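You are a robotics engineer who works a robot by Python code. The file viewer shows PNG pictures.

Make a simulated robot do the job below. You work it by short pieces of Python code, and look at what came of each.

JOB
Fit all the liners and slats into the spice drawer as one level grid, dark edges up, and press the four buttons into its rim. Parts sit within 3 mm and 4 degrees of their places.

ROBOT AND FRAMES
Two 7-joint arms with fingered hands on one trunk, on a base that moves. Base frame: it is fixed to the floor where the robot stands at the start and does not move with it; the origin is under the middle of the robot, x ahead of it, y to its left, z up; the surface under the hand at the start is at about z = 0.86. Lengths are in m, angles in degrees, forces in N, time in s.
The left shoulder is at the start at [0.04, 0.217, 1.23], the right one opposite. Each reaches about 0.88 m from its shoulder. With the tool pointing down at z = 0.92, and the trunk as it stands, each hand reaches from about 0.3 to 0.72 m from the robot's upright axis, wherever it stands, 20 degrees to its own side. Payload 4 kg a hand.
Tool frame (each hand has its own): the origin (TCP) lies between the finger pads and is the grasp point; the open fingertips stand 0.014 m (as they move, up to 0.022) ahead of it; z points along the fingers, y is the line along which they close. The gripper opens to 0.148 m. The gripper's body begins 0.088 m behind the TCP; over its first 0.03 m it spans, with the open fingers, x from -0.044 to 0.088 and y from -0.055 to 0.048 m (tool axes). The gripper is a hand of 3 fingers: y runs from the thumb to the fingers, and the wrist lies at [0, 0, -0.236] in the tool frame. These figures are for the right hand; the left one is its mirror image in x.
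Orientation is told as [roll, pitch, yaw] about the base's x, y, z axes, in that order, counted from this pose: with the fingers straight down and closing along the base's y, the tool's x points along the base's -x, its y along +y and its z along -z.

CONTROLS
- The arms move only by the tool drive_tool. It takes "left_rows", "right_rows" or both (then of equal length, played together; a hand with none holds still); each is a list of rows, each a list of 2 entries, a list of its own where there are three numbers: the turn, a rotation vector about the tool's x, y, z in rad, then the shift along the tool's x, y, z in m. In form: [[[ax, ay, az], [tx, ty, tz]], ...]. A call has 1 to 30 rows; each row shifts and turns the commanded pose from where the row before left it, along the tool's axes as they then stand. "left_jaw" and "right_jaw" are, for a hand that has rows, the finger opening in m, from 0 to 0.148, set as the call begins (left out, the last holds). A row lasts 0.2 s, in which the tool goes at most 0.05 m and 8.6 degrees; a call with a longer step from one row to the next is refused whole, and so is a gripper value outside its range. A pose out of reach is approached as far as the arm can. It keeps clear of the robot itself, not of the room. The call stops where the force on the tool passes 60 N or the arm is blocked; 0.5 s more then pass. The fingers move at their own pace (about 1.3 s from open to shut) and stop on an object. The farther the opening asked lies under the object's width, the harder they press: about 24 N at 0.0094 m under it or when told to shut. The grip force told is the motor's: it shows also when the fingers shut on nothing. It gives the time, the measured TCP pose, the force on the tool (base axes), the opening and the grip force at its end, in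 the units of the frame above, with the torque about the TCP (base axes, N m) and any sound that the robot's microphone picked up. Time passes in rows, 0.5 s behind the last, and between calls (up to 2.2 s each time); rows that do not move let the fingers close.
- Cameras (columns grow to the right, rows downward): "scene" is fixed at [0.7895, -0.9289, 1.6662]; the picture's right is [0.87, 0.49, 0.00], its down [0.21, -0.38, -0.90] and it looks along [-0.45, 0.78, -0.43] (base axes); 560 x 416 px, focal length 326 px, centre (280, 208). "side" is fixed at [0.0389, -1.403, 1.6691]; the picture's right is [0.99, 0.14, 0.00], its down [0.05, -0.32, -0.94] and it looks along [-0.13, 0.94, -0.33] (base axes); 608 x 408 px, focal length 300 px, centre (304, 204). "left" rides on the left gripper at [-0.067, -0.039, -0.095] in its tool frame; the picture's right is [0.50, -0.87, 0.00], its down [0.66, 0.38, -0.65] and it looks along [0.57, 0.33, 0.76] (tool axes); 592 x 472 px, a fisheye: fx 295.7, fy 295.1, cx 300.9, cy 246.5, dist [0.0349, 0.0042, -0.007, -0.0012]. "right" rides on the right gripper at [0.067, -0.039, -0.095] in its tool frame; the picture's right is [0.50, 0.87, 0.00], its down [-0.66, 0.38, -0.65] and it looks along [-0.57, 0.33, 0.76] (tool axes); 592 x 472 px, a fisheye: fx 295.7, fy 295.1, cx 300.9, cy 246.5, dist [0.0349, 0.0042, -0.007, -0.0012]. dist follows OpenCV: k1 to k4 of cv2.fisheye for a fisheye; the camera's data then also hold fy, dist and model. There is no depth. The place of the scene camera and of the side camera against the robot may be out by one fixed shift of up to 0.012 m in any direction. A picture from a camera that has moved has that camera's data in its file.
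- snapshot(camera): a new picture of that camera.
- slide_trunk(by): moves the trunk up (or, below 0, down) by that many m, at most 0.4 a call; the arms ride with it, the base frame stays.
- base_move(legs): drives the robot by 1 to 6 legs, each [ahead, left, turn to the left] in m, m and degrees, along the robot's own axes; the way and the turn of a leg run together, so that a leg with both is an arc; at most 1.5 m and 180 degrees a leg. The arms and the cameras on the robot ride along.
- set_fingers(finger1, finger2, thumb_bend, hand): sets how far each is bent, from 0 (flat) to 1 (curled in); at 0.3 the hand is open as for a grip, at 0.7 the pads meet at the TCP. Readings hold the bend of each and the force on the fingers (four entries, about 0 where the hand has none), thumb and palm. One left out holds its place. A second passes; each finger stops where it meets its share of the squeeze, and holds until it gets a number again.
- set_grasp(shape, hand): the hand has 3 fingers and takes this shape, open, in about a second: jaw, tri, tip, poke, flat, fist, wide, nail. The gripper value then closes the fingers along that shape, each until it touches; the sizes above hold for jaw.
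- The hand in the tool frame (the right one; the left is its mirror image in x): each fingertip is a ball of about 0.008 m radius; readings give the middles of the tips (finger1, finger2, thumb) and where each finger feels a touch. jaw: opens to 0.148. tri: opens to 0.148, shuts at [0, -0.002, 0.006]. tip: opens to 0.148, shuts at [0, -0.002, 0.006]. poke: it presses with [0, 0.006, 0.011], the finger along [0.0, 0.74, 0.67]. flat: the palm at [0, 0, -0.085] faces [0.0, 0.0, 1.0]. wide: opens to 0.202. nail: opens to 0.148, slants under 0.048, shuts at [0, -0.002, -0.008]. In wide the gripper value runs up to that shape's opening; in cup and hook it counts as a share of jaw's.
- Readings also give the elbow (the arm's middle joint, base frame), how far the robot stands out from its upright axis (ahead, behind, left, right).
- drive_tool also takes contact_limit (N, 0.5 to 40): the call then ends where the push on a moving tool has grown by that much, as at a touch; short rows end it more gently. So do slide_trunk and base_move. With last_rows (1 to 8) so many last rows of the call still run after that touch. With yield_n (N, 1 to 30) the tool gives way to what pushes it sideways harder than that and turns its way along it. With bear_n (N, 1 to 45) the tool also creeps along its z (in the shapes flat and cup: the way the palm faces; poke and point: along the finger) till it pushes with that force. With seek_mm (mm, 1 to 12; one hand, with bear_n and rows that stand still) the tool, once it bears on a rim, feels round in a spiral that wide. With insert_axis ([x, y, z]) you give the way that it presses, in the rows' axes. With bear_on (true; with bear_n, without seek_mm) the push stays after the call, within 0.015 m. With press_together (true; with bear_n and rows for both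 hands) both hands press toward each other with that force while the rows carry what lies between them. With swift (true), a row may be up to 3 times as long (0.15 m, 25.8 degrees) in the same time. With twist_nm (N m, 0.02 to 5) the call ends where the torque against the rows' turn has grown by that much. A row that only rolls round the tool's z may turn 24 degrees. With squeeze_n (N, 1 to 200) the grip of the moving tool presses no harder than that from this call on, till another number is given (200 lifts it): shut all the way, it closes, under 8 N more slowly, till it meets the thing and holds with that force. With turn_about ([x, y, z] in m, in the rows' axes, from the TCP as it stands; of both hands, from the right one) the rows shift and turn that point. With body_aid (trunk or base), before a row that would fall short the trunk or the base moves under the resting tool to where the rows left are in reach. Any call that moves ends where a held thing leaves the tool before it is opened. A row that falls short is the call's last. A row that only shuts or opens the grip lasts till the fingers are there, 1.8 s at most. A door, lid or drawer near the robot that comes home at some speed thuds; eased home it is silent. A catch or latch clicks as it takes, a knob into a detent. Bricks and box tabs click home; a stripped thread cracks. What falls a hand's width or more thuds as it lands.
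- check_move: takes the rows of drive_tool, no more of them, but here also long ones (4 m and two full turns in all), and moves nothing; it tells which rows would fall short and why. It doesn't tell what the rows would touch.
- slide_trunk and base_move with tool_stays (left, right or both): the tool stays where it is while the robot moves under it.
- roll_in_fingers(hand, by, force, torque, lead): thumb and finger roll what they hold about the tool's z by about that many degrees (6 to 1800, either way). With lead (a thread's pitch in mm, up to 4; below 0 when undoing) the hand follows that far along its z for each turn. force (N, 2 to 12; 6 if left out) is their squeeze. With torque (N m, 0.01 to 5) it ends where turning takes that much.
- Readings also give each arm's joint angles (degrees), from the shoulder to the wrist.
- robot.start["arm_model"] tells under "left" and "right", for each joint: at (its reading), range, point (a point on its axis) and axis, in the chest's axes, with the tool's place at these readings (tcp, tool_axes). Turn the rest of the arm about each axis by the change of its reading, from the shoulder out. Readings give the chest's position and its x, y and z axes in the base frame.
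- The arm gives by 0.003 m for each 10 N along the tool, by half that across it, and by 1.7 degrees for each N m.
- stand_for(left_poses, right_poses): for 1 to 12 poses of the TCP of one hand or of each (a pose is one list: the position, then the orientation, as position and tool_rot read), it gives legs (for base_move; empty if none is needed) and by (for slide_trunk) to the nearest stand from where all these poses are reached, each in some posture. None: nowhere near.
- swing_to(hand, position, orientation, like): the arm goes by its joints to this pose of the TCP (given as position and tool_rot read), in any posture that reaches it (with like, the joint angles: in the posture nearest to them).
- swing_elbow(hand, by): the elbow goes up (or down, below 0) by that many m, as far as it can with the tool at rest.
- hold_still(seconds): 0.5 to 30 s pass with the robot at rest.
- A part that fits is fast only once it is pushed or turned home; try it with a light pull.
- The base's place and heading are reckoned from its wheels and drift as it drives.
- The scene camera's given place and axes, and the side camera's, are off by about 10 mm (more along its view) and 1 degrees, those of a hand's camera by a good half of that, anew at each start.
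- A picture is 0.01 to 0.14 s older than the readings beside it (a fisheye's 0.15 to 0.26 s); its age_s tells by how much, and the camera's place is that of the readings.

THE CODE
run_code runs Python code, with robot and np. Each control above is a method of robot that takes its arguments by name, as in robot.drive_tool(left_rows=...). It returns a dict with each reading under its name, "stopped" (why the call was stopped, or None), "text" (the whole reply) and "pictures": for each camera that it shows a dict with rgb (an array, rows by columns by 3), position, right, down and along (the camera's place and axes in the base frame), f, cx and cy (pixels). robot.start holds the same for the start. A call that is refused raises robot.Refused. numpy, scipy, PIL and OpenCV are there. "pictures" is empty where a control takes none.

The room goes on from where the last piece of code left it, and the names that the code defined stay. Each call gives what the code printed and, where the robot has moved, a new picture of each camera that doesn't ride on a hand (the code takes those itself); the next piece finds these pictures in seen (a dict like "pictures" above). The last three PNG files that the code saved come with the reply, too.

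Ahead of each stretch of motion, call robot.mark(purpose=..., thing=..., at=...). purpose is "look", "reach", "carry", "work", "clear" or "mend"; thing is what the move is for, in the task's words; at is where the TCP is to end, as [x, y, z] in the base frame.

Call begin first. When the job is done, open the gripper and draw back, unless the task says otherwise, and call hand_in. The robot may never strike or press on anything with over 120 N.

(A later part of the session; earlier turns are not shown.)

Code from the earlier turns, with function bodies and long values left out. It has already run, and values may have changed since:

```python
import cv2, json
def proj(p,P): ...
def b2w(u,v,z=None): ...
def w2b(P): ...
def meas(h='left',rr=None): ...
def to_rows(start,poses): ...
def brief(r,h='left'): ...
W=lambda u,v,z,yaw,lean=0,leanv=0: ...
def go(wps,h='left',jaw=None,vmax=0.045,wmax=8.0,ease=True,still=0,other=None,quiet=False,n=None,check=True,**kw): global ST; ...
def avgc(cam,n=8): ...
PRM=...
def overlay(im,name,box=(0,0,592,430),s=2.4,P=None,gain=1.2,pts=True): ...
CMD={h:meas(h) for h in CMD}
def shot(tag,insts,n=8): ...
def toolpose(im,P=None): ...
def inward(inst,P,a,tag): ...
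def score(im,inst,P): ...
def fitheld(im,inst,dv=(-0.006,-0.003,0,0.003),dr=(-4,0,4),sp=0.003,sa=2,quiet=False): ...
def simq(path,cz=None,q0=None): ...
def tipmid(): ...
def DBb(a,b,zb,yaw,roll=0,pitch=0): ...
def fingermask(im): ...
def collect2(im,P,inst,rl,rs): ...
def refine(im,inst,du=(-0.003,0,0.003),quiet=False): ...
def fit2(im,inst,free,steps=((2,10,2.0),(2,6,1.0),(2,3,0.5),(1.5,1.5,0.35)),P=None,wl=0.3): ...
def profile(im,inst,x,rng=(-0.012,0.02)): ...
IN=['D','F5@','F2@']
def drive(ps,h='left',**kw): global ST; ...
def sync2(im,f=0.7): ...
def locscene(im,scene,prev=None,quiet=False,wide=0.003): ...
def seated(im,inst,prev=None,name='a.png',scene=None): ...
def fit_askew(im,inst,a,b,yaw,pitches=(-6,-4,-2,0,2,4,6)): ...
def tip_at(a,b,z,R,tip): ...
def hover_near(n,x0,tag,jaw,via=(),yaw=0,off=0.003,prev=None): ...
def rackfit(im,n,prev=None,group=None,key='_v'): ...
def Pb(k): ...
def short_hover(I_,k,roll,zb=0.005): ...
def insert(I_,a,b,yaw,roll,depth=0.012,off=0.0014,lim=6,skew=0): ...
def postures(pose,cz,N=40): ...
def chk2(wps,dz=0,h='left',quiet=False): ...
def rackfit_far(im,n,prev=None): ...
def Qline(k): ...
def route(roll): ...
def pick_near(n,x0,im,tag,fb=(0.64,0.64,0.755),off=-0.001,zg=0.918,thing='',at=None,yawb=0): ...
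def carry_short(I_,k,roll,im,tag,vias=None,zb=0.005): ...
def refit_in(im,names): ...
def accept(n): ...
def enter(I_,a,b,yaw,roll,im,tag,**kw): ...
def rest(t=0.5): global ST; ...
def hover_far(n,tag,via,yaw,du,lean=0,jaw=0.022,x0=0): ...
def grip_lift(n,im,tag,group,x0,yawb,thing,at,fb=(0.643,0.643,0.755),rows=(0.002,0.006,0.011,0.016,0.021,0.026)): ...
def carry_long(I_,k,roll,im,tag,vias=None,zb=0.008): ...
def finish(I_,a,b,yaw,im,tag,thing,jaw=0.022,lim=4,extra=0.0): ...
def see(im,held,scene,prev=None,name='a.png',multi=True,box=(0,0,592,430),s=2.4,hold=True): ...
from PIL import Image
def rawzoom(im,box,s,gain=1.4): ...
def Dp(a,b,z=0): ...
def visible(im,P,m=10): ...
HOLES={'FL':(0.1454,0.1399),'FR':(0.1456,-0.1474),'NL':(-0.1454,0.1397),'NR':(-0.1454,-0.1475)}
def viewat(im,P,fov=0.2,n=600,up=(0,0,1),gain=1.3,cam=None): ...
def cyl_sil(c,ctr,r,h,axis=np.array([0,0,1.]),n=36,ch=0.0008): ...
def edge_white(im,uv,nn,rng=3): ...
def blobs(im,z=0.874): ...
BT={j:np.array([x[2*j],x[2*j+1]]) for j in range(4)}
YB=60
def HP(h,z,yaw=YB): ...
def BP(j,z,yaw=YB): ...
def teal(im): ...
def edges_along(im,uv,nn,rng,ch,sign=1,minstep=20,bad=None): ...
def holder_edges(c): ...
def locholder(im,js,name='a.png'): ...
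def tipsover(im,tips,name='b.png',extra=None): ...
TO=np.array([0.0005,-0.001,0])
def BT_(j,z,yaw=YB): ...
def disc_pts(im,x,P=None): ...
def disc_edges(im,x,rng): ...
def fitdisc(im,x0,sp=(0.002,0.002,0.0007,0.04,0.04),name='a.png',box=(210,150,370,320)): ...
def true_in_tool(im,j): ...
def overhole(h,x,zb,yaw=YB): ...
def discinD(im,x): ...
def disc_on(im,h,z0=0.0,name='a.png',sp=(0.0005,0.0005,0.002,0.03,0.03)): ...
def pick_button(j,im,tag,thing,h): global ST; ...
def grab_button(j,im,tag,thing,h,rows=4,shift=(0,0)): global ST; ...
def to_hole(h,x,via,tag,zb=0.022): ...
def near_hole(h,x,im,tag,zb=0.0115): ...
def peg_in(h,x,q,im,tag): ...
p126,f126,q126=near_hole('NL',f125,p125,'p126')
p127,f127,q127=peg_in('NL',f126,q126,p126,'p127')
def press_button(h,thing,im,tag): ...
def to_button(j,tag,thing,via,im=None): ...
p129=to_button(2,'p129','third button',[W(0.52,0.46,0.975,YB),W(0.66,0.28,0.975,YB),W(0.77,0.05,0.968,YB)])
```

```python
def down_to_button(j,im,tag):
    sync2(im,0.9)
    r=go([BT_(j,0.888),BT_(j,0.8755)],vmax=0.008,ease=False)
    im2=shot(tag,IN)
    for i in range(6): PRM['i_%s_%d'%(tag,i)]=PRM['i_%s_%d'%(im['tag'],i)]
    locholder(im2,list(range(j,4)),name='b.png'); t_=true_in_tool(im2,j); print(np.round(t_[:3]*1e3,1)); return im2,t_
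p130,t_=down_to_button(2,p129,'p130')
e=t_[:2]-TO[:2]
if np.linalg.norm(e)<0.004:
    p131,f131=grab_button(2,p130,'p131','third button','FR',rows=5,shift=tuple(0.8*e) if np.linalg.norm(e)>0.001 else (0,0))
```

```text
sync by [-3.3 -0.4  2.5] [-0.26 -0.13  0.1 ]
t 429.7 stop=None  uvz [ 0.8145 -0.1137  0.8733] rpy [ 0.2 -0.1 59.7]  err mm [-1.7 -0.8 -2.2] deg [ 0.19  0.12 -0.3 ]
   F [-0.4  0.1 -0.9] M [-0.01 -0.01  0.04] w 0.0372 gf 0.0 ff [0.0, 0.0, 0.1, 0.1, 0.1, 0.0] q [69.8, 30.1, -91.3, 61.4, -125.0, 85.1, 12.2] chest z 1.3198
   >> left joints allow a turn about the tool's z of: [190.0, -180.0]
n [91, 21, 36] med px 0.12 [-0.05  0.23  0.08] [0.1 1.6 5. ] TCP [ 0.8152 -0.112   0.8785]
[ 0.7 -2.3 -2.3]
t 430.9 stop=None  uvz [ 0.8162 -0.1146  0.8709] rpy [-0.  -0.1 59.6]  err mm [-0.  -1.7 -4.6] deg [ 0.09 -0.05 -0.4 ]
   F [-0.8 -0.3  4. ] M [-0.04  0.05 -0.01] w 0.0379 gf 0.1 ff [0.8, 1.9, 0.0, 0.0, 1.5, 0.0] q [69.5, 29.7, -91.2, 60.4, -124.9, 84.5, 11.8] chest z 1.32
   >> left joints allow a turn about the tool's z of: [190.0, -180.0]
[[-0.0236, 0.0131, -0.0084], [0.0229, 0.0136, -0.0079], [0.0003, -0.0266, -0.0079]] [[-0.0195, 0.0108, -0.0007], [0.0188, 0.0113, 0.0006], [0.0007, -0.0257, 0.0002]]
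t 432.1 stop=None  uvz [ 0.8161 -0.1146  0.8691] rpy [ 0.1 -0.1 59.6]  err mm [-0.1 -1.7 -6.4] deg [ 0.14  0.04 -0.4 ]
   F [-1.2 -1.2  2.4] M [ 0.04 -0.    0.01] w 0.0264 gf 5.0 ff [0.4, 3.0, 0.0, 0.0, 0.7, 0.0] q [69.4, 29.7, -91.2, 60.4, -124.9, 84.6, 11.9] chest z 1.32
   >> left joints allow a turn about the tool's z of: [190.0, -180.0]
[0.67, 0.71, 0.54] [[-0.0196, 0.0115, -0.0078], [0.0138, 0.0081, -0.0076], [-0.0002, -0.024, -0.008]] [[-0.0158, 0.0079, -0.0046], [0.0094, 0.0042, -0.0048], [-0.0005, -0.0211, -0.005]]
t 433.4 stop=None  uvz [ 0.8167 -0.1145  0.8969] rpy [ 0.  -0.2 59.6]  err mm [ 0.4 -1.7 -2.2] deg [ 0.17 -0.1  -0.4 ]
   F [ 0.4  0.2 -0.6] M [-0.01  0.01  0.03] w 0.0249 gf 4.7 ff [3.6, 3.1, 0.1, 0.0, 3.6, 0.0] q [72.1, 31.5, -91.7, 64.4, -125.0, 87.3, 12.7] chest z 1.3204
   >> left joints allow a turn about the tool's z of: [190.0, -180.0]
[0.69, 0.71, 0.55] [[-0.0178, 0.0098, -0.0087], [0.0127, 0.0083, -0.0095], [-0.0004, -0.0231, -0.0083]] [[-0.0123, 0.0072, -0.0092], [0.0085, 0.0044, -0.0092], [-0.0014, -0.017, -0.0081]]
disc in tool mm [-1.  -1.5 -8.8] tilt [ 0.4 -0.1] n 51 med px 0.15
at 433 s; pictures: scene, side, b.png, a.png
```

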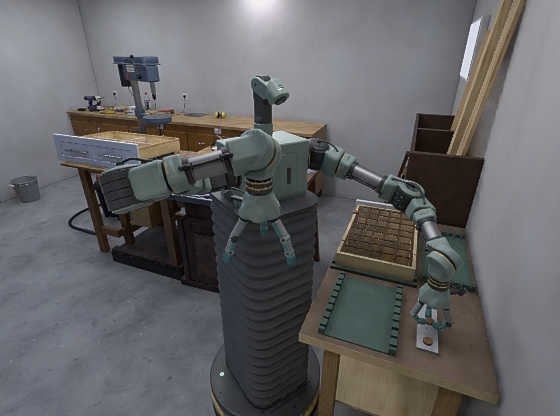

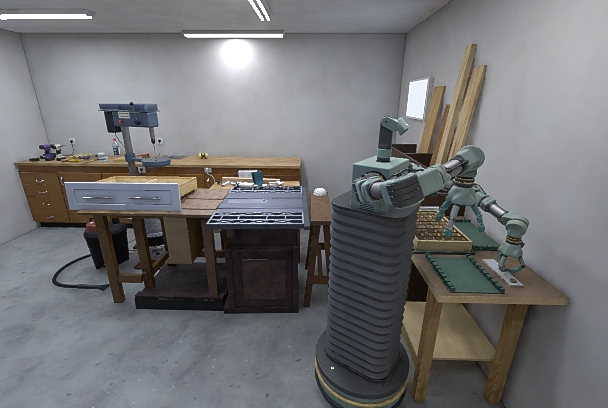

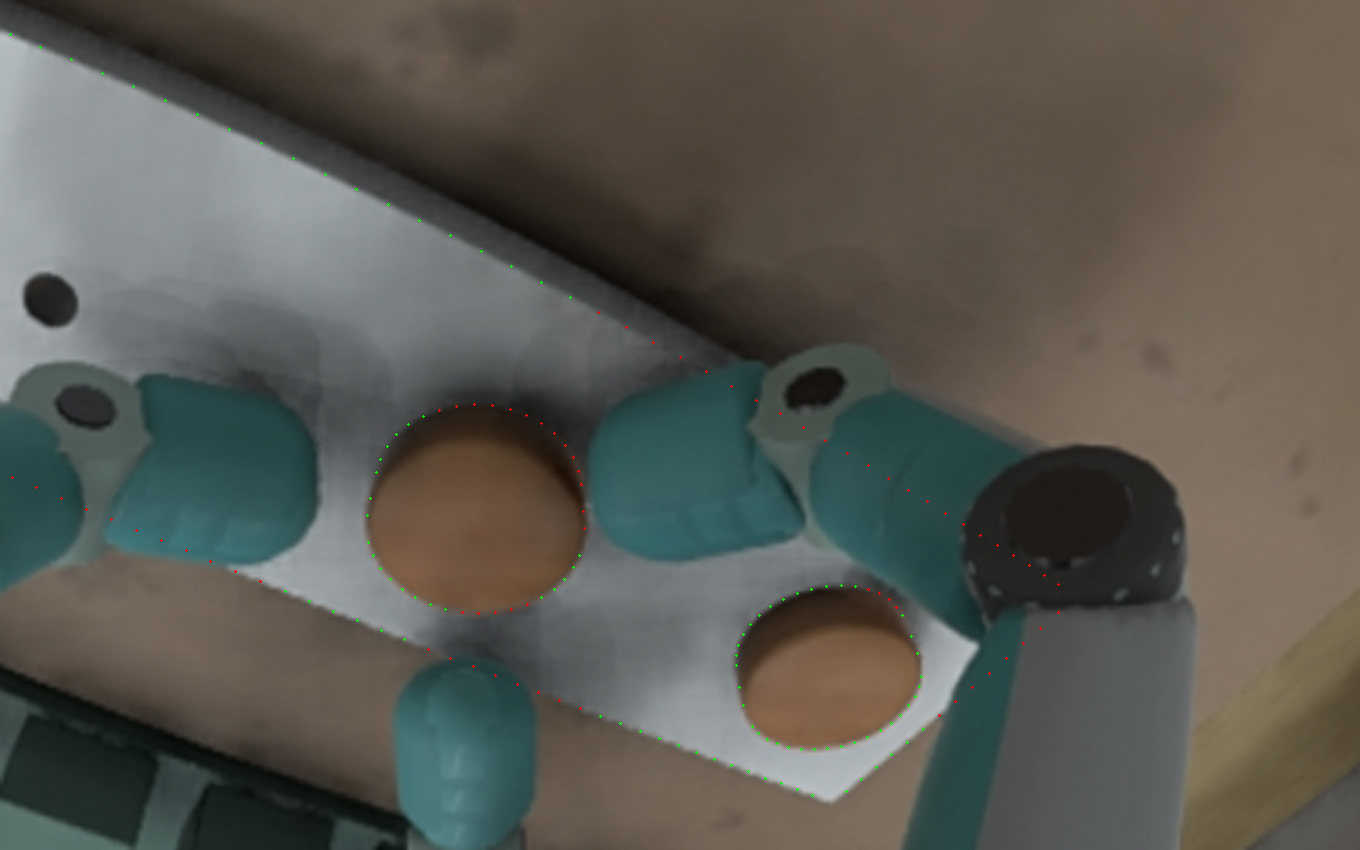

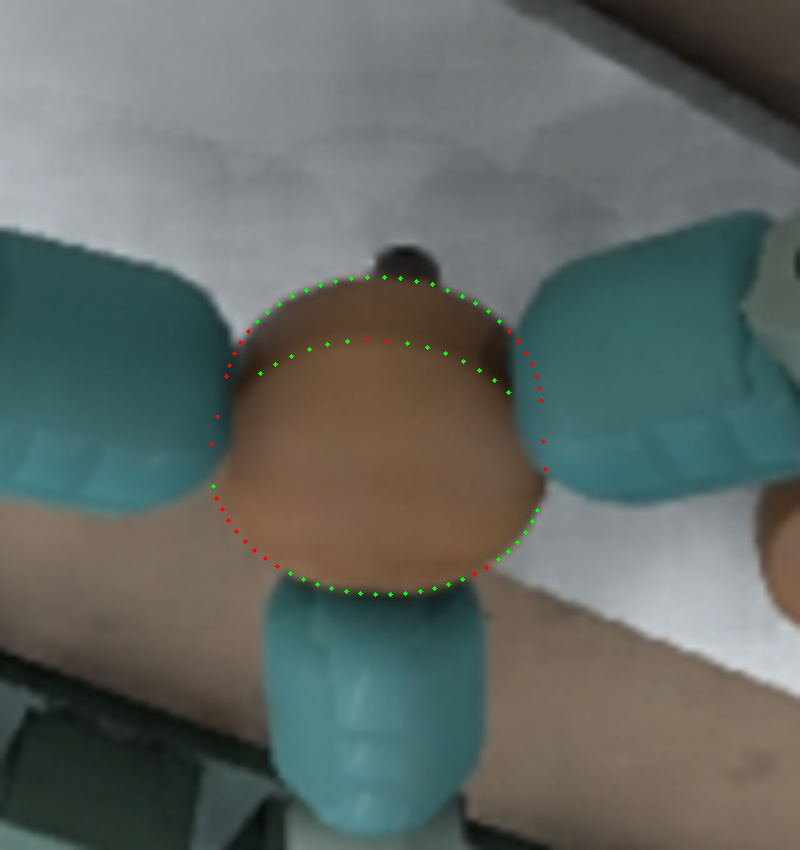

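```python
p132,f132=to_hole('FR',f131,[W(0.814,-0.09,0.945,YB),W(0.795,0.04,0.968,YB),W(0.765,0.19,0.968,YB)],'p132')
```

```text
t 436.8 stop=None  uvz [0.7596 0.2155 0.9515] rpy [ 0.1 -0.1 59.6]  err mm [ 1.5 -1.2 -3.7] deg [ 0.14  0.04 -0.09]
   F [-0.2 -0.3 -0.2] M [ 0.02 -0.   -0.01] w 0.0247 gf 5.3 ff [3.3, 3.2, 0.1, 0.0, 3.2, 0.0] q [70.5, 83.0, -93.3, 105.7, -122.4, 81.5, 4.8] chest z 1.3189
   >> left joints allow a turn about the tool's z of: [180.0, -170.0]
[0.69, 0.71, 0.55] [[-0.0172, 0.011, -0.0088], [0.0143, 0.0078, -0.009], [-0.0004, -0.0222, -0.0083]] [[-0.0131, 0.007, -0.0088], [0.0072, 0.0047, -0.0092], [-0.0007, -0.0175, -0.0084]]
p132 scene scores [492, 492] med 0.21
i_p132_0=0.08(0.04)  i_p132_1=-0.07(0.03)  i_p132_2=0.04(0.04)  i_p132_3=0.59(0.08)  i_p132_4=0.03(0.14)  i_p132_5=1.90(0.11)
disc in tool mm [-0.8 -1.4 -8.9] tilt [ 0.6 -0.7] n 51 med px 0.17
underside middle in drawer mm [ 147.5 -147.7   19.8] axis [-1.  -0.4]
(0.1456, -0.1474)
at 437 s; pictures: scene, side, b.png, a.png
```

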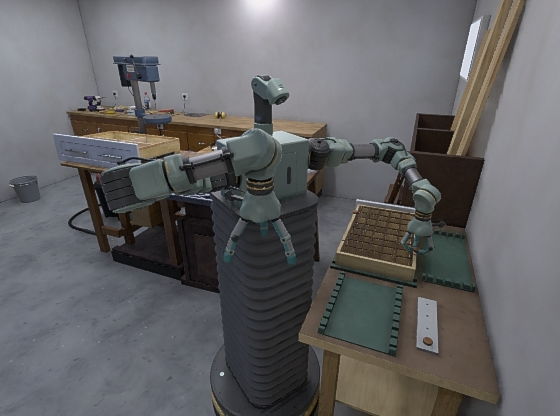

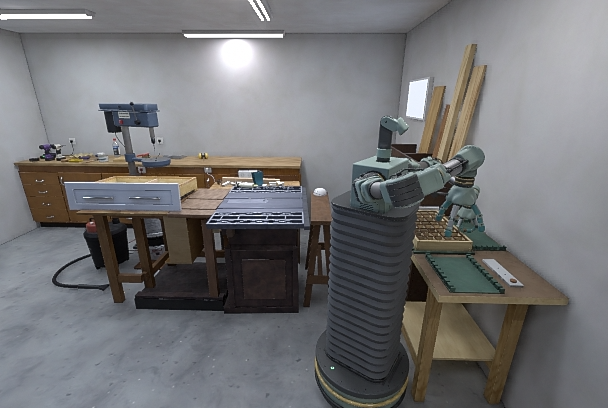

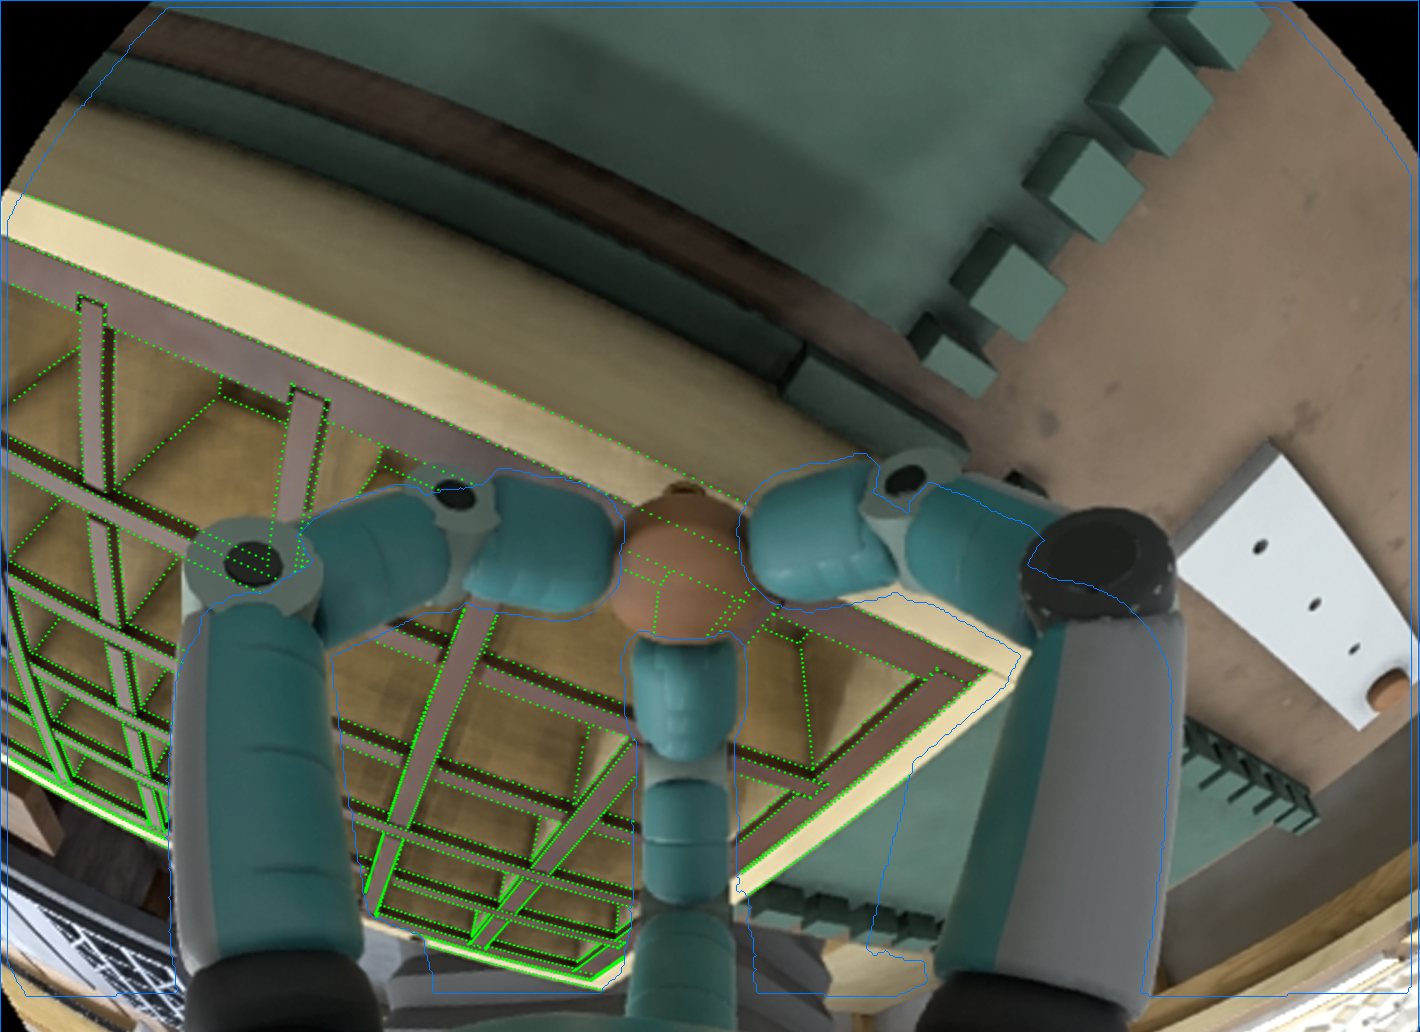

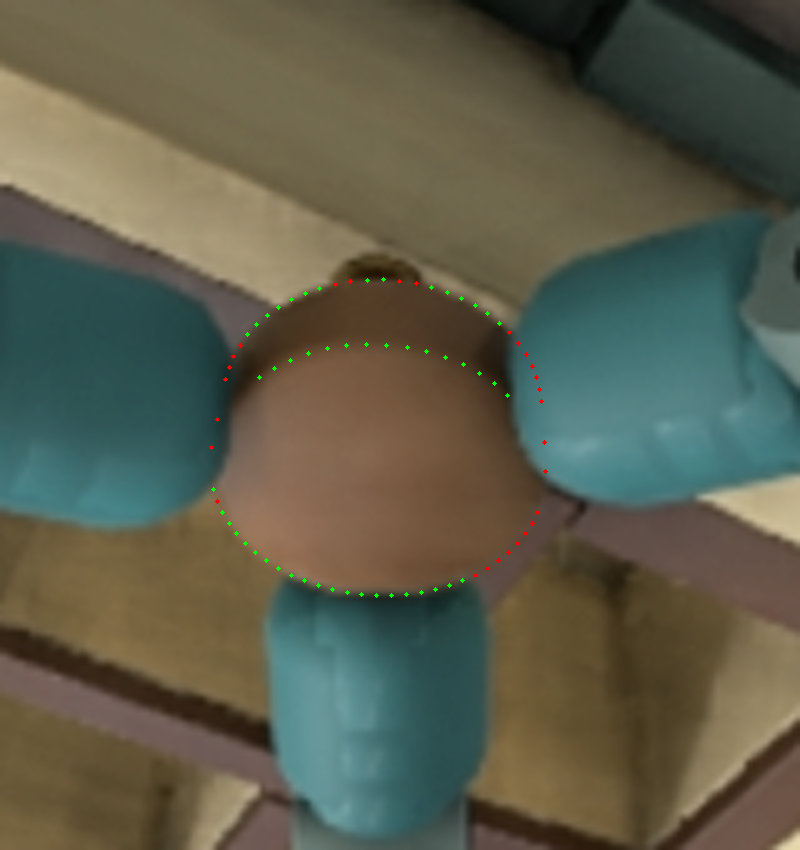

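```python
p133,f133,q133=near_hole('FR',f132,p132,'p133')
if np.linalg.norm(q133[:2]-HOLES['FR'])<0.0018:
    p134,f134,q134=peg_in('FR',f133,q133,p133,'p134')
```

```text
sync by [ 1.7 -0.2 -2. ] [ 0.16 -0.07 -0.01]
t 437.6 stop=None  uvz [0.7585 0.215  0.9434] rpy [ 0.1 -0.1 59.6]  err mm [ 0.3 -1.8 -1.2] deg [ 0.14  0.04 -0.09]
   F [-0.4 -0.1 -0.3] M [0.02 0.02 0.03] w 0.0244 gf 4.9 ff [3.6, 3.2, 0.0, 0.0, 4.0, 0.1] q [69.5, 82.6, -93.6, 105.5, -122.4, 80.2, 5.7] chest z 1.3189
   >> left joints allow a turn about the tool's z of: [180.0, -170.0]
p133 scene scores [461, 460, 460] med 0.23
i_p133_0=0.05(0.04)  i_p133_1=-0.09(0.03)  i_p133_2=0.01(0.04)  i_p133_3=0.00(0.09)  i_p133_4=0.48(0.13)  i_p133_5=3.79(0.11)
disc in tool mm [-1.2 -1.4 -9. ] tilt [1.4 0.5] n 56 med px 0.19
underside middle in drawer mm [ 146.  -148.2   14. ] axis [-0.  -0.2]
t 439.3 stop=None  uvz [0.7575 0.2162 0.9312] rpy [ 0.1 -0.2 59.6]  err mm [-0.6 -1.2  0.3] deg [ 0.22 -0.01 -0.09]
   F [-0.2 -0.4  2.6] M [ 0.05 -0.02  0.03] w 0.0245 gf 4.8 ff [6.6, 3.2, 0.0, 0.1, 4.4, 0.0] q [67.9, 82.0, -94.0, 104.5, -122.3, 77.7, 6.6] chest z 1.3189
   >> left joints allow a turn about the tool's z of: [180.0, -160.0]
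[0.69, 0.71, 0.55] [[-0.0177, 0.0109, -0.0092], [0.0131, 0.0078, -0.0092], [-0.0007, -0.0219, -0.0088]] [[-0.0138, 0.0077, -0.0063], [0.0078, 0.0054, -0.0087], [-0.0014, -0.0148, -0.0096]]
p134 scene scores [437, 436, 436] med 0.20
i_p134_0=-0.03(0.04)  i_p134_1=-0.05(0.03)  i_p134_2=0.03(0.04)  i_p134_3=-0.51(0.08)  i_p134_4=-0.04(0.12)  i_p134_5=1.63(0.10)
disc in tool mm [-1.1 -1.1 -8.9] tilt [2.1 0.9] n 57 med px 0.21
underside middle in drawer mm [ 145.  -147.3   -0.5] axis [-1.4  1.6]
at 439 s; pictures: scene, side, a.png
```

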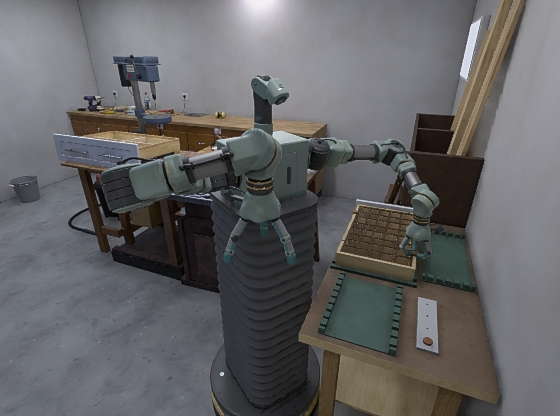

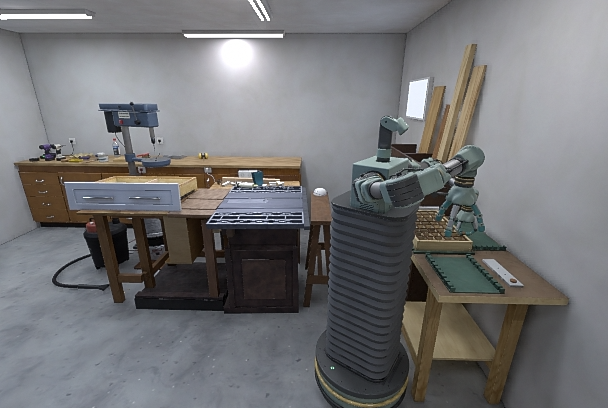

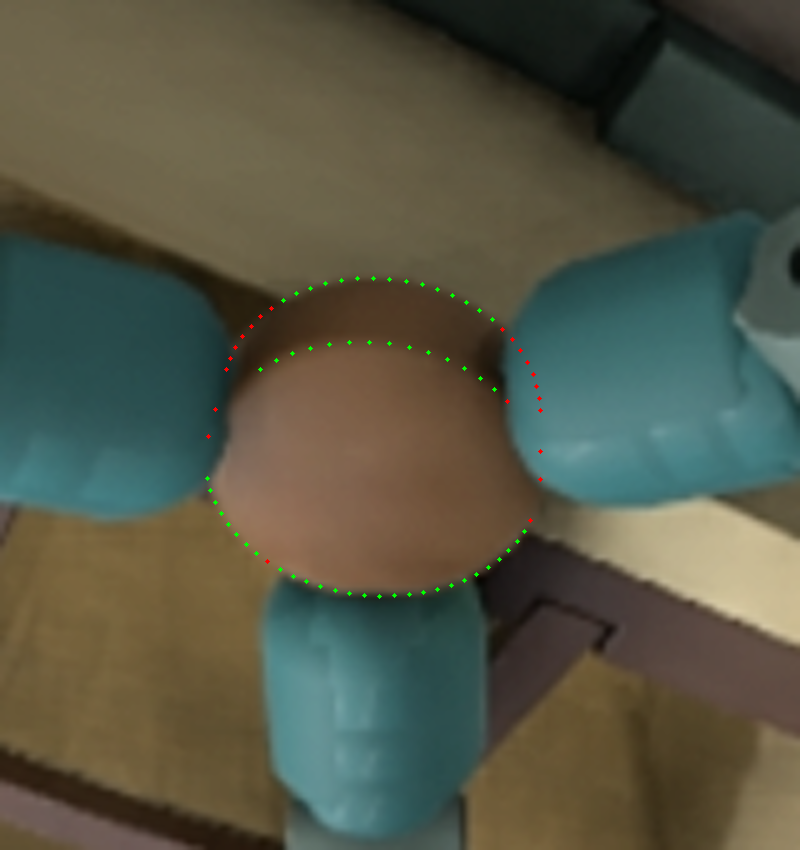

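```python
p135=press_button('FR','third button',p134,'p135')
```

```text
t 441.5 stop=None  uvz [0.7572 0.2174 0.9442] rpy [ 0.1 -0.1 59.6]  err mm [-0.8  0.  -1.2] deg [ 0.14  0.04 -0.09]
   F [ 0.8 -0.6  1.2] M [0.01 0.02 0.01] w 0.0342 gf 0.0 ff [0.1, 0.0, 0.0, 0.1, 0.0, 0.0] q [69.1, 82.9, -93.2, 105.6, -122.4, 80.2, 5.6] chest z 1.3189
   >> left joints allow a turn about the tool's z of: [180.0, -170.0]
[[-0.022, 0.0126, -0.008], [0.0211, 0.0124, -0.0078], [-0.0001, -0.0266, -0.0078]] None
disc in tool mm [-0.9 -2.3  3.1] tilt [ 1.9 -0. ] n 67 med px 0.17
underside middle in drawer mm [ 145.5 -147.7   -0.5] axis [-1.8  0.7]
t 445.2 stop=stopped in row 10 (left hand): the force on the tool changed by as much as was asked; the commanded pose now lies on the row's line, as far along as the tool got  uvz [0.7588 0.2167 0.9438] rpy [-0.  -0.1 59.6]  err mm [ 0.8 -0.7 16.4] deg [ 0.09 -0.05 -0.09]
   F [-1.4  0.6  3.7] M [ 0.    0.04 -0.02] w 0.0 gf 23.5 ff [0.1, 0.0, 0.0, 0.0, 0.1, 0.1] q [68.7, 82.8, -92.9, 105.5, -122.5, 80.0, 5.6] chest z 1.3188
   >> left joints allow a turn about the tool's z of: [180.0, -170.0]
   >> heard: snap
   >> stopped in row 10 (left hand): the force on the tool changed by as much as was asked; the commanded pose now lies on the row's line, as far along as the tool got
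[0.75, 0.75, 0.64] [[-0.0047, 0.0021, -0.0076], [0.0045, 0.0016, -0.008], [0.0001, -0.0072, -0.0097]]
[0.7584 0.2166 0.9439]
at 445 s; pictures: scene, side, b.png, a.png
```

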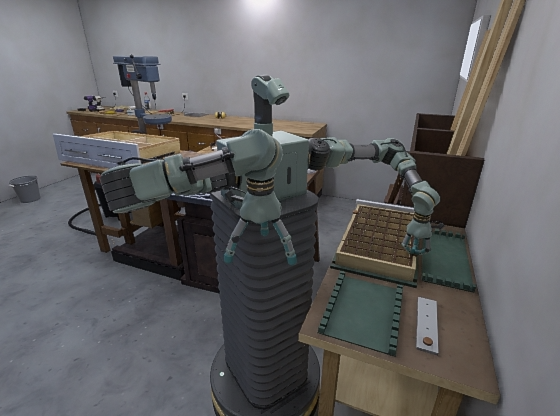

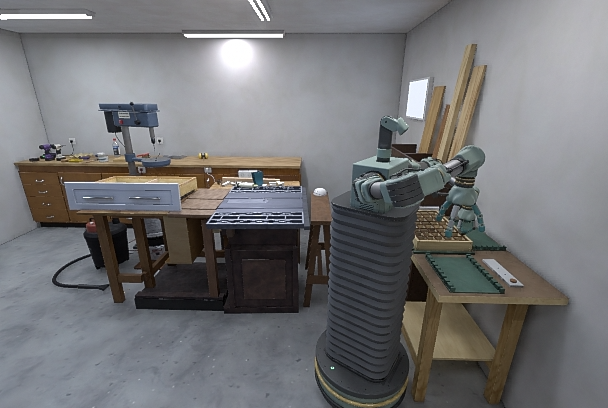

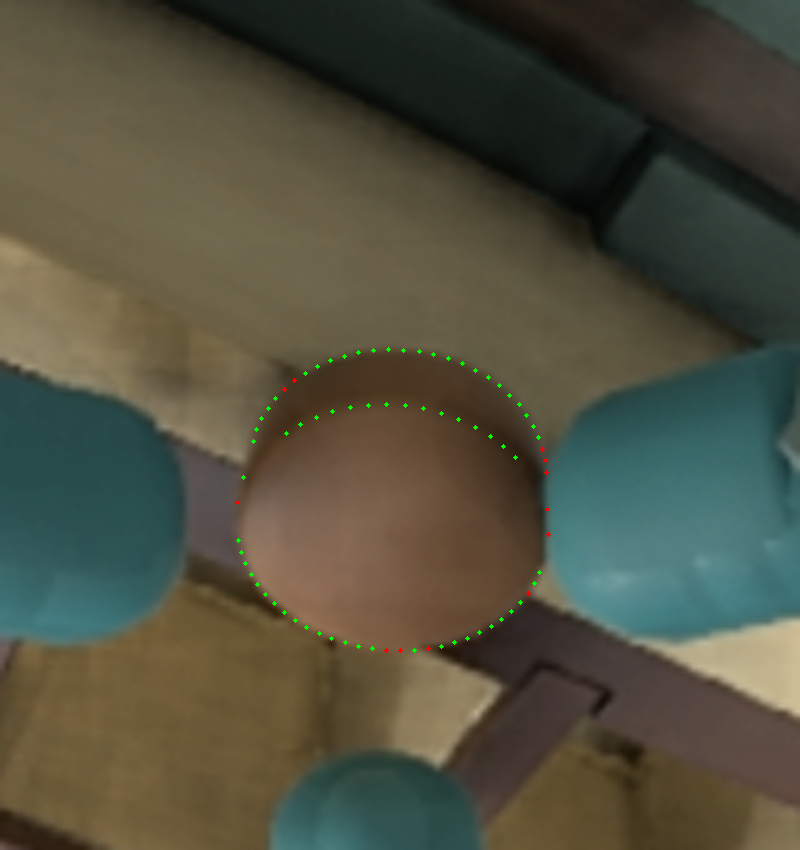

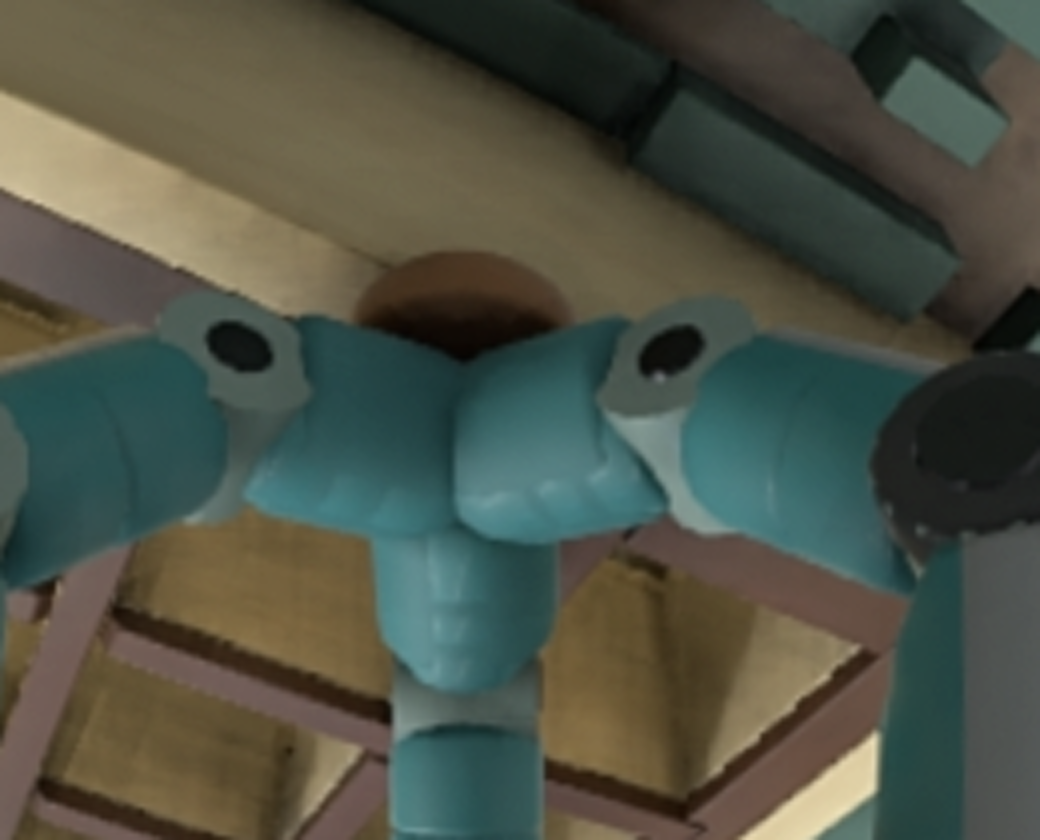

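```python
sc=avgc('scene'); sd_=avgc('side')
def markcam(c,box,s,pts,name=None,gain=1.4):
    x0,y0,x1,y1=box; I=np.ascontiguousarray(cv2.resize(np.clip(np.asarray(c['rgb'],float)[y0:y1,x0:x1]*gain,0,255).astype(np.uint8),None,fx=s,fy=s,interpolation=cv2.INTER_CUBIC))
    for P,col in pts:
        for uv in proj(c,np.atleast_2d(P)): cv2.circle(I,(int((uv[0]-x0+0.5)*s),int((uv[1]-y0+0.5)*s)),1,col,-1)
    return I
th=np.radians(np.arange(0,360,3)); circ=lambda u,v,z,r=0.276:np.array([b2w(u+r*np.cos(t),v+r*np.sin(t),z) for t in th])
pts=[(circ(0.183,0.005,0.0),(0,255,0)),(circ(0.153,-0.195,0.0),(255,0,0)),(np.array([b2w(0.44,v,0) for v in np.arange(-0.5,0.5,0.01)]),(255,255,0))]
A=markcam(sd_,(280,200,580,408),4,pts); Image.fromarray(A).save('a.png')
B=markcam(sc,(150,230,520,416),3,pts); Image.fromarray(B).save('b.png')
print(robot.stand_for(left_poses=[[list(map(float,BP(3,0.872)[0])),[0,0,66.9]],[list(map(float,HP('NR',0.0)[0])),[0,0,66.9]]])['text'])
```

```text
Traceback (most recent call last):
  File "code213", line 11, in <module>
    print(robot.stand_for(left_poses=[[list(map(float,BP(3,0.872)[0])),[0,0,66.9]],[list(map(float,HP('NR',0.0)[0])),[0,0,66.9]]])['text'])
          ~~~~~~~~~~~~~~~^^^^^^^^^^^^^^^^^^^^^^^^^^^^^^^^^^^^^^^^^^^^^^^^^^^^^^^^^^^^^^^^^^^^^^^^^^^^^^^^^^^^^^^^^^^^^^^^^^^^^^^^^
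Refused: a pose must be a list of 6 entries
at 445 s; pictures: a.png, b.png
```

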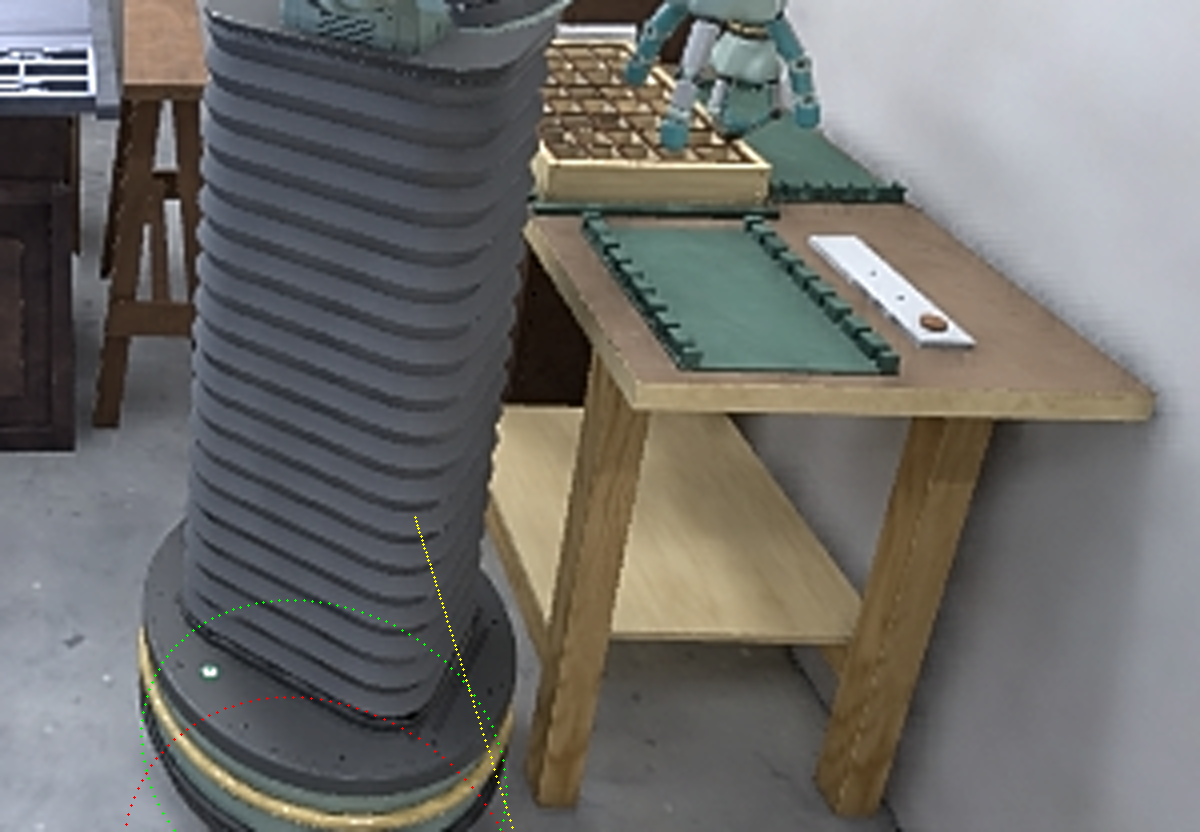

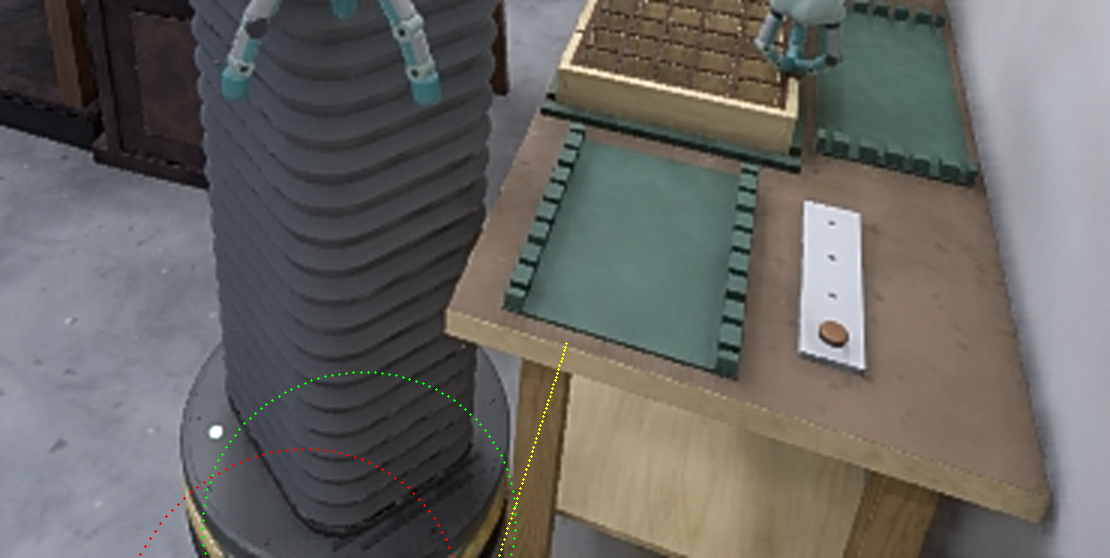

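```python
print(robot.stand_for(left_poses=[list(map(float,BP(3,0.872)[0]))+[0,0,66.9],list(map(float,HP('NR',0.0)[0]))+[0,0,66.9]])['text'])
p0,R_=CMD['left']
for d in [(-0.03,-0.2),(-0.04,-0.22)]:
    D_=b2w(d[0],d[1],0); sh=lambda w:(w[0]-D_,w[1])
    wps=[(p0+[0,0,0.03],R_),sh(W(0.80,-0.12,0.96,YB)),sh(BP(3,0.93)),sh(BP(3,0.872)),sh(BP(3,0.93)),sh(W(0.74,-0.05,0.968,YB)),sh(W(0.60,0.16,0.972,YB)),sh(HP('NR',0.03)),sh(HP('NR',0.0))]
    print(d,robot.check_move(left_rows=to_rows(CMD['left'],wps))['text'][:400])
```

```text
legs: [[0.075, -0.15, 0.0], [0.0, 0.0, -15.0]]
by: -0.1
(-0.03, -0.2) every row is in reach
left fingertips at the last pose, as now bent (base frame): [[0.445, 0.481, 0.938], [0.441, 0.472, 0.938], [0.451, 0.473, 0.939]]
(-0.04, -0.22) every row is in reach
left fingertips at the last pose, as now bent (base frame): [[0.453, 0.502, 0.938], [0.449, 0.493, 0.938], [0.459, 0.494, 0.939]]
at 445 s; pictures: scene, side
```

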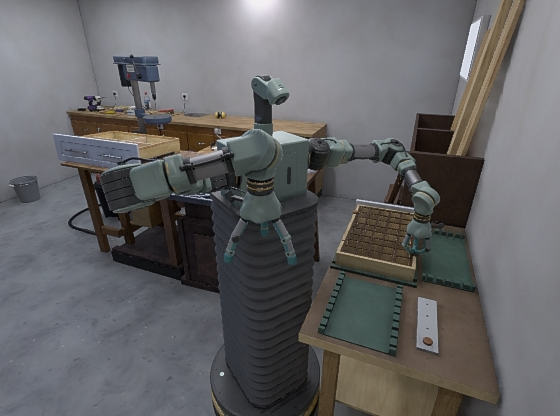

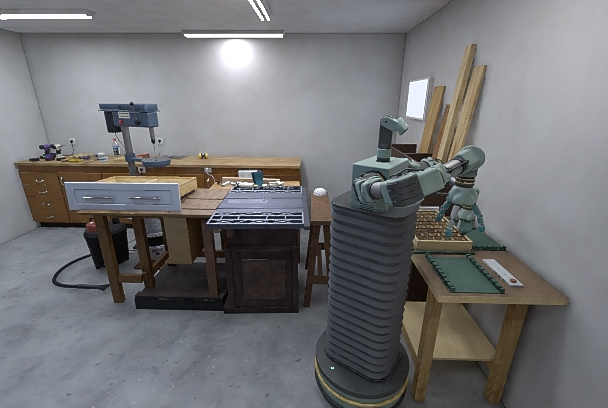

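```python
robot.mark(purpose='reach',thing='fourth button',at=[float(x) for x in BT_(3,0.872)[0]])
p0,R_=CMD['left']
r=drive([(p0+[0,0,0.012],R_),(p0+[0,0,0.03],R_)],left_jaw=0.038)
p136=shot('p136',IN); locscene(p136,IN,p135,quiet=True); disc_on(p136,'FR',name='c.png')
hd=np.radians(-27.1); D_=b2w(-0.04,-0.22,0)
leg=[float(D_[0]*np.cos(hd)+D_[1]*np.sin(hd)),float(-D_[0]*np.sin(hd)+D_[1]*np.cos(hd)),0.0]; print(leg)
r=robot.base_move(legs=[leg]); ST=r; CMD['left']=(CMD['left'][0]+D_,CMD['left'][1]); brief(r); print(r['robot x, y, heading']); CMD['right']=meas('right')
```

```text
t 446.1 stop=None  uvz [0.7576 0.2157 0.9713] rpy [ 0.  -0.1 59.5]  err mm [-0.8 -0.8 -2.6] deg [ 0.09 -0.05 -0.19]
   F [ 0.1 -0.  -0.4] M [-0.01 -0.03  0.01] w 0.0443 gf 0.0 ff [0.0, 0.0, 0.0, 0.0, 0.1, 0.1] q [71.3, 84.5, -90.9, 107.9, -123.0, 85.5, 3.5] chest z 1.3189
   >> left joints allow a turn about the tool's z of: [170.0, -170.0]
disc in tool mm [-1.8 -2.6 30.8] tilt [-0.7 -0.4] n 74 med px 0.17
underside middle in drawer mm [ 145.3 -147.2   -0.2] axis [ 0.1 -0.9]
[0.08986093586136265, -0.20475598210093907, 0.0]
t 448.7 stop=None  uvz [ 0.7192 -0.0001  0.971 ] rpy [ 0.1  0.1 59.6]  err mm [ 0.8  3.3 -2.9] deg [-0.04  0.14 -0.09]
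   F [-0.6 -0.1 -0.5] M [-0.01 -0.01  0.01] w 0.0376 gf 0.1 ff [0.1, 0.0, 0.0, 0.0, 0.1, 0.0] q [71.4, 84.5, -90.8, 107.6, -122.7, 85.4, 3.2] chest z 1.3189
[0.1681, -0.1917, -27.3]
at 449 s; pictures: scene, side, c.png
```

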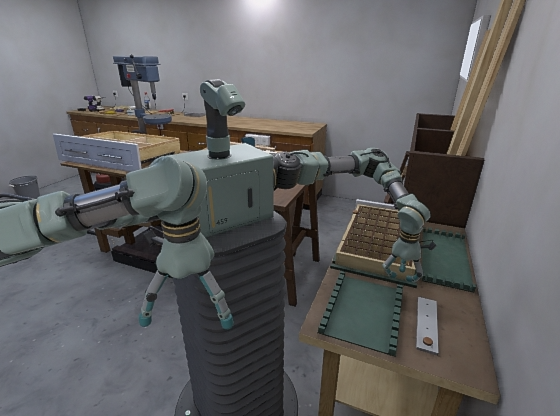

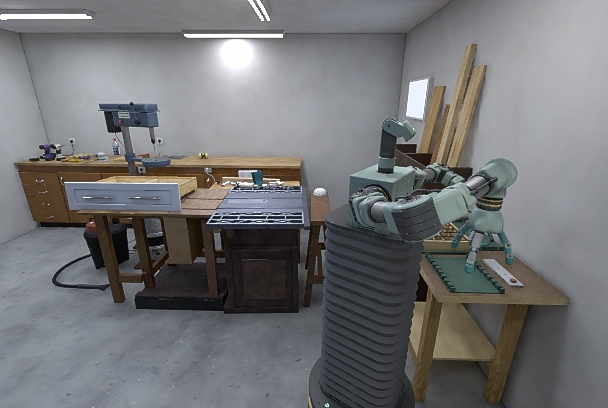

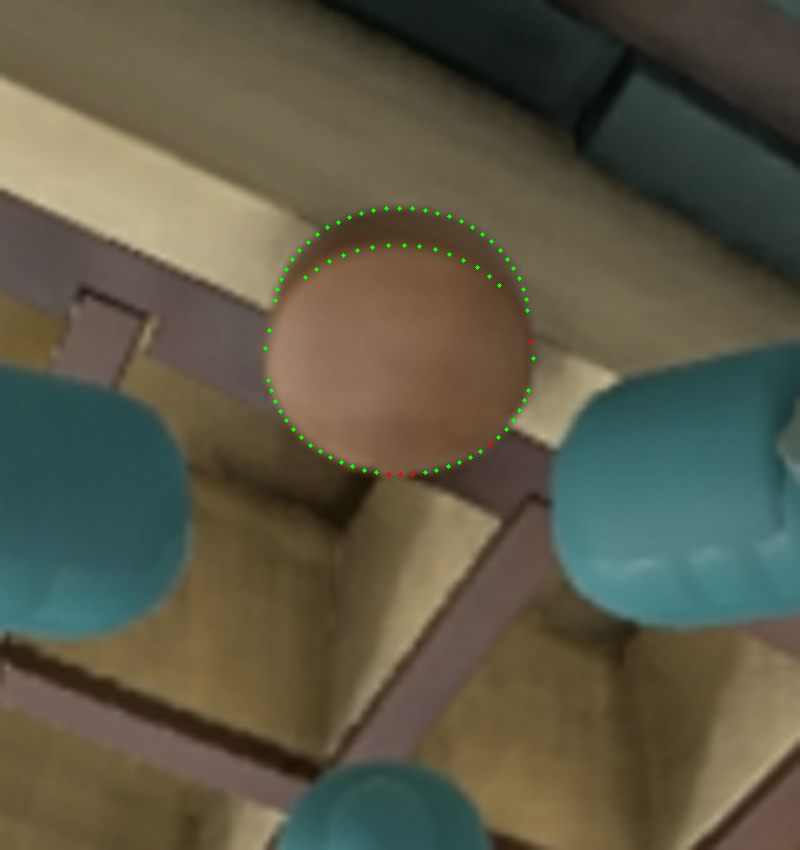

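```python
p137=shot('p137',IN); locscene(p137,IN); overlay(p137,'a.png',gain=1.3); print(w2b(toolpose(p137)[0]))
```

```text
p137 scene scores [200, 200] med 0.15
i_p137_0=0.04(0.14)  i_p137_1=-0.15(0.09)  i_p137_2=0.13(0.07)  i_p137_3=-1.34(0.19)  i_p137_4=-4.25(0.23)  i_p137_5=3.26(0.62)
[ 0.7178 -0.0039  0.9739]
at 449 s; pictures: a.png
```

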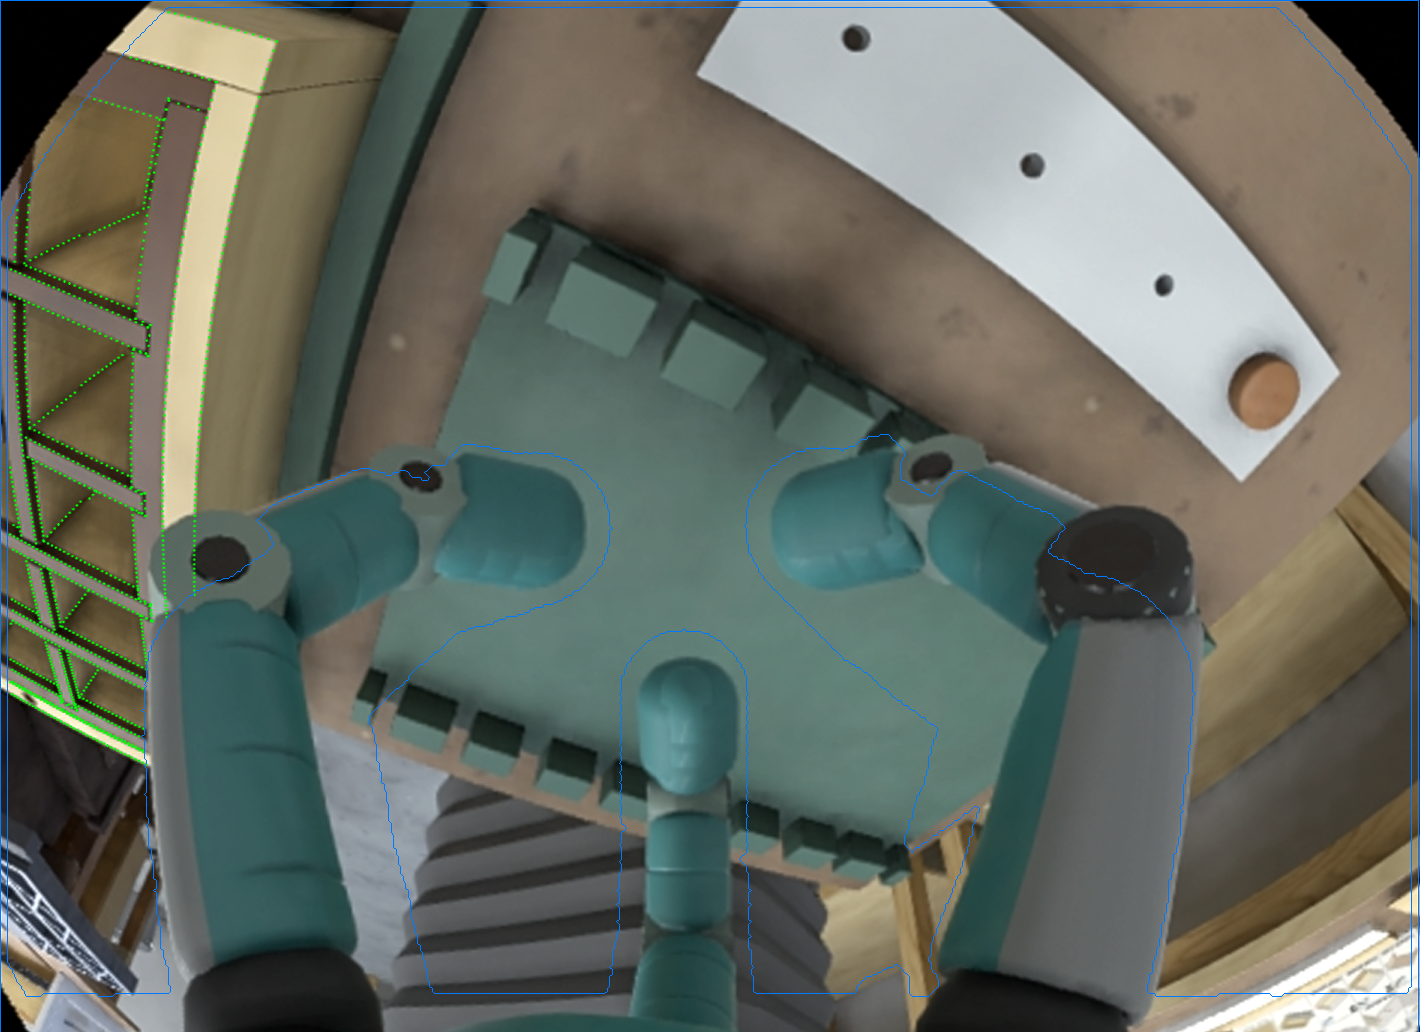

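```python
sync2(p137,0.8); j=3
r=go([W(0.80,-0.145,0.95,YB),BT_(j,0.925),BT_(j,0.898)],still=1); print(r['left_fingertips'])
p138=shot('p138',IN)
for i in range(6): PRM['i_p138_%d'%i]=PRM['i_p137_%d'%i]
locholder(p138,[3]); print(np.round(true_in_tool(p138,3)[:3]*1e3,1))
```

```text
sync by [-0.5 -0.4 -0. ] [-0.06 -0.1   0.02]
t 450.7 stop=None  uvz [ 0.8162 -0.1701  0.8949] rpy [ 0.1  0.1 59.6]  err mm [ 0.1  3.1 -3.1] deg [-0.04  0.14 -0.4 ]
   F [ 0.3  0.4 -0.4] M [-0.01  0.02  0.  ] w 0.0376 gf 0.1 ff [0.0, 0.0, 0.0, 0.0, 0.0, 0.0] q [68.1, 51.1, -88.2, 72.2, -123.1, 84.4, 1.5] chest z 1.3187
   >> left joints allow a turn about the tool's z of: [180.0, -190.0]
[[-0.0232, 0.013, -0.0077], [0.0232, 0.0137, -0.0077], [0.0, -0.0273, -0.0079]]
n [89, 27] med px 0.07 [0.17 0.04 0.04] [-2.4 -1.6  4.2] TCP [ 0.8147 -0.1709  0.8979]
[ 1.7 -3.3 17.1]
at 451 s; pictures: scene, side, a.png
```

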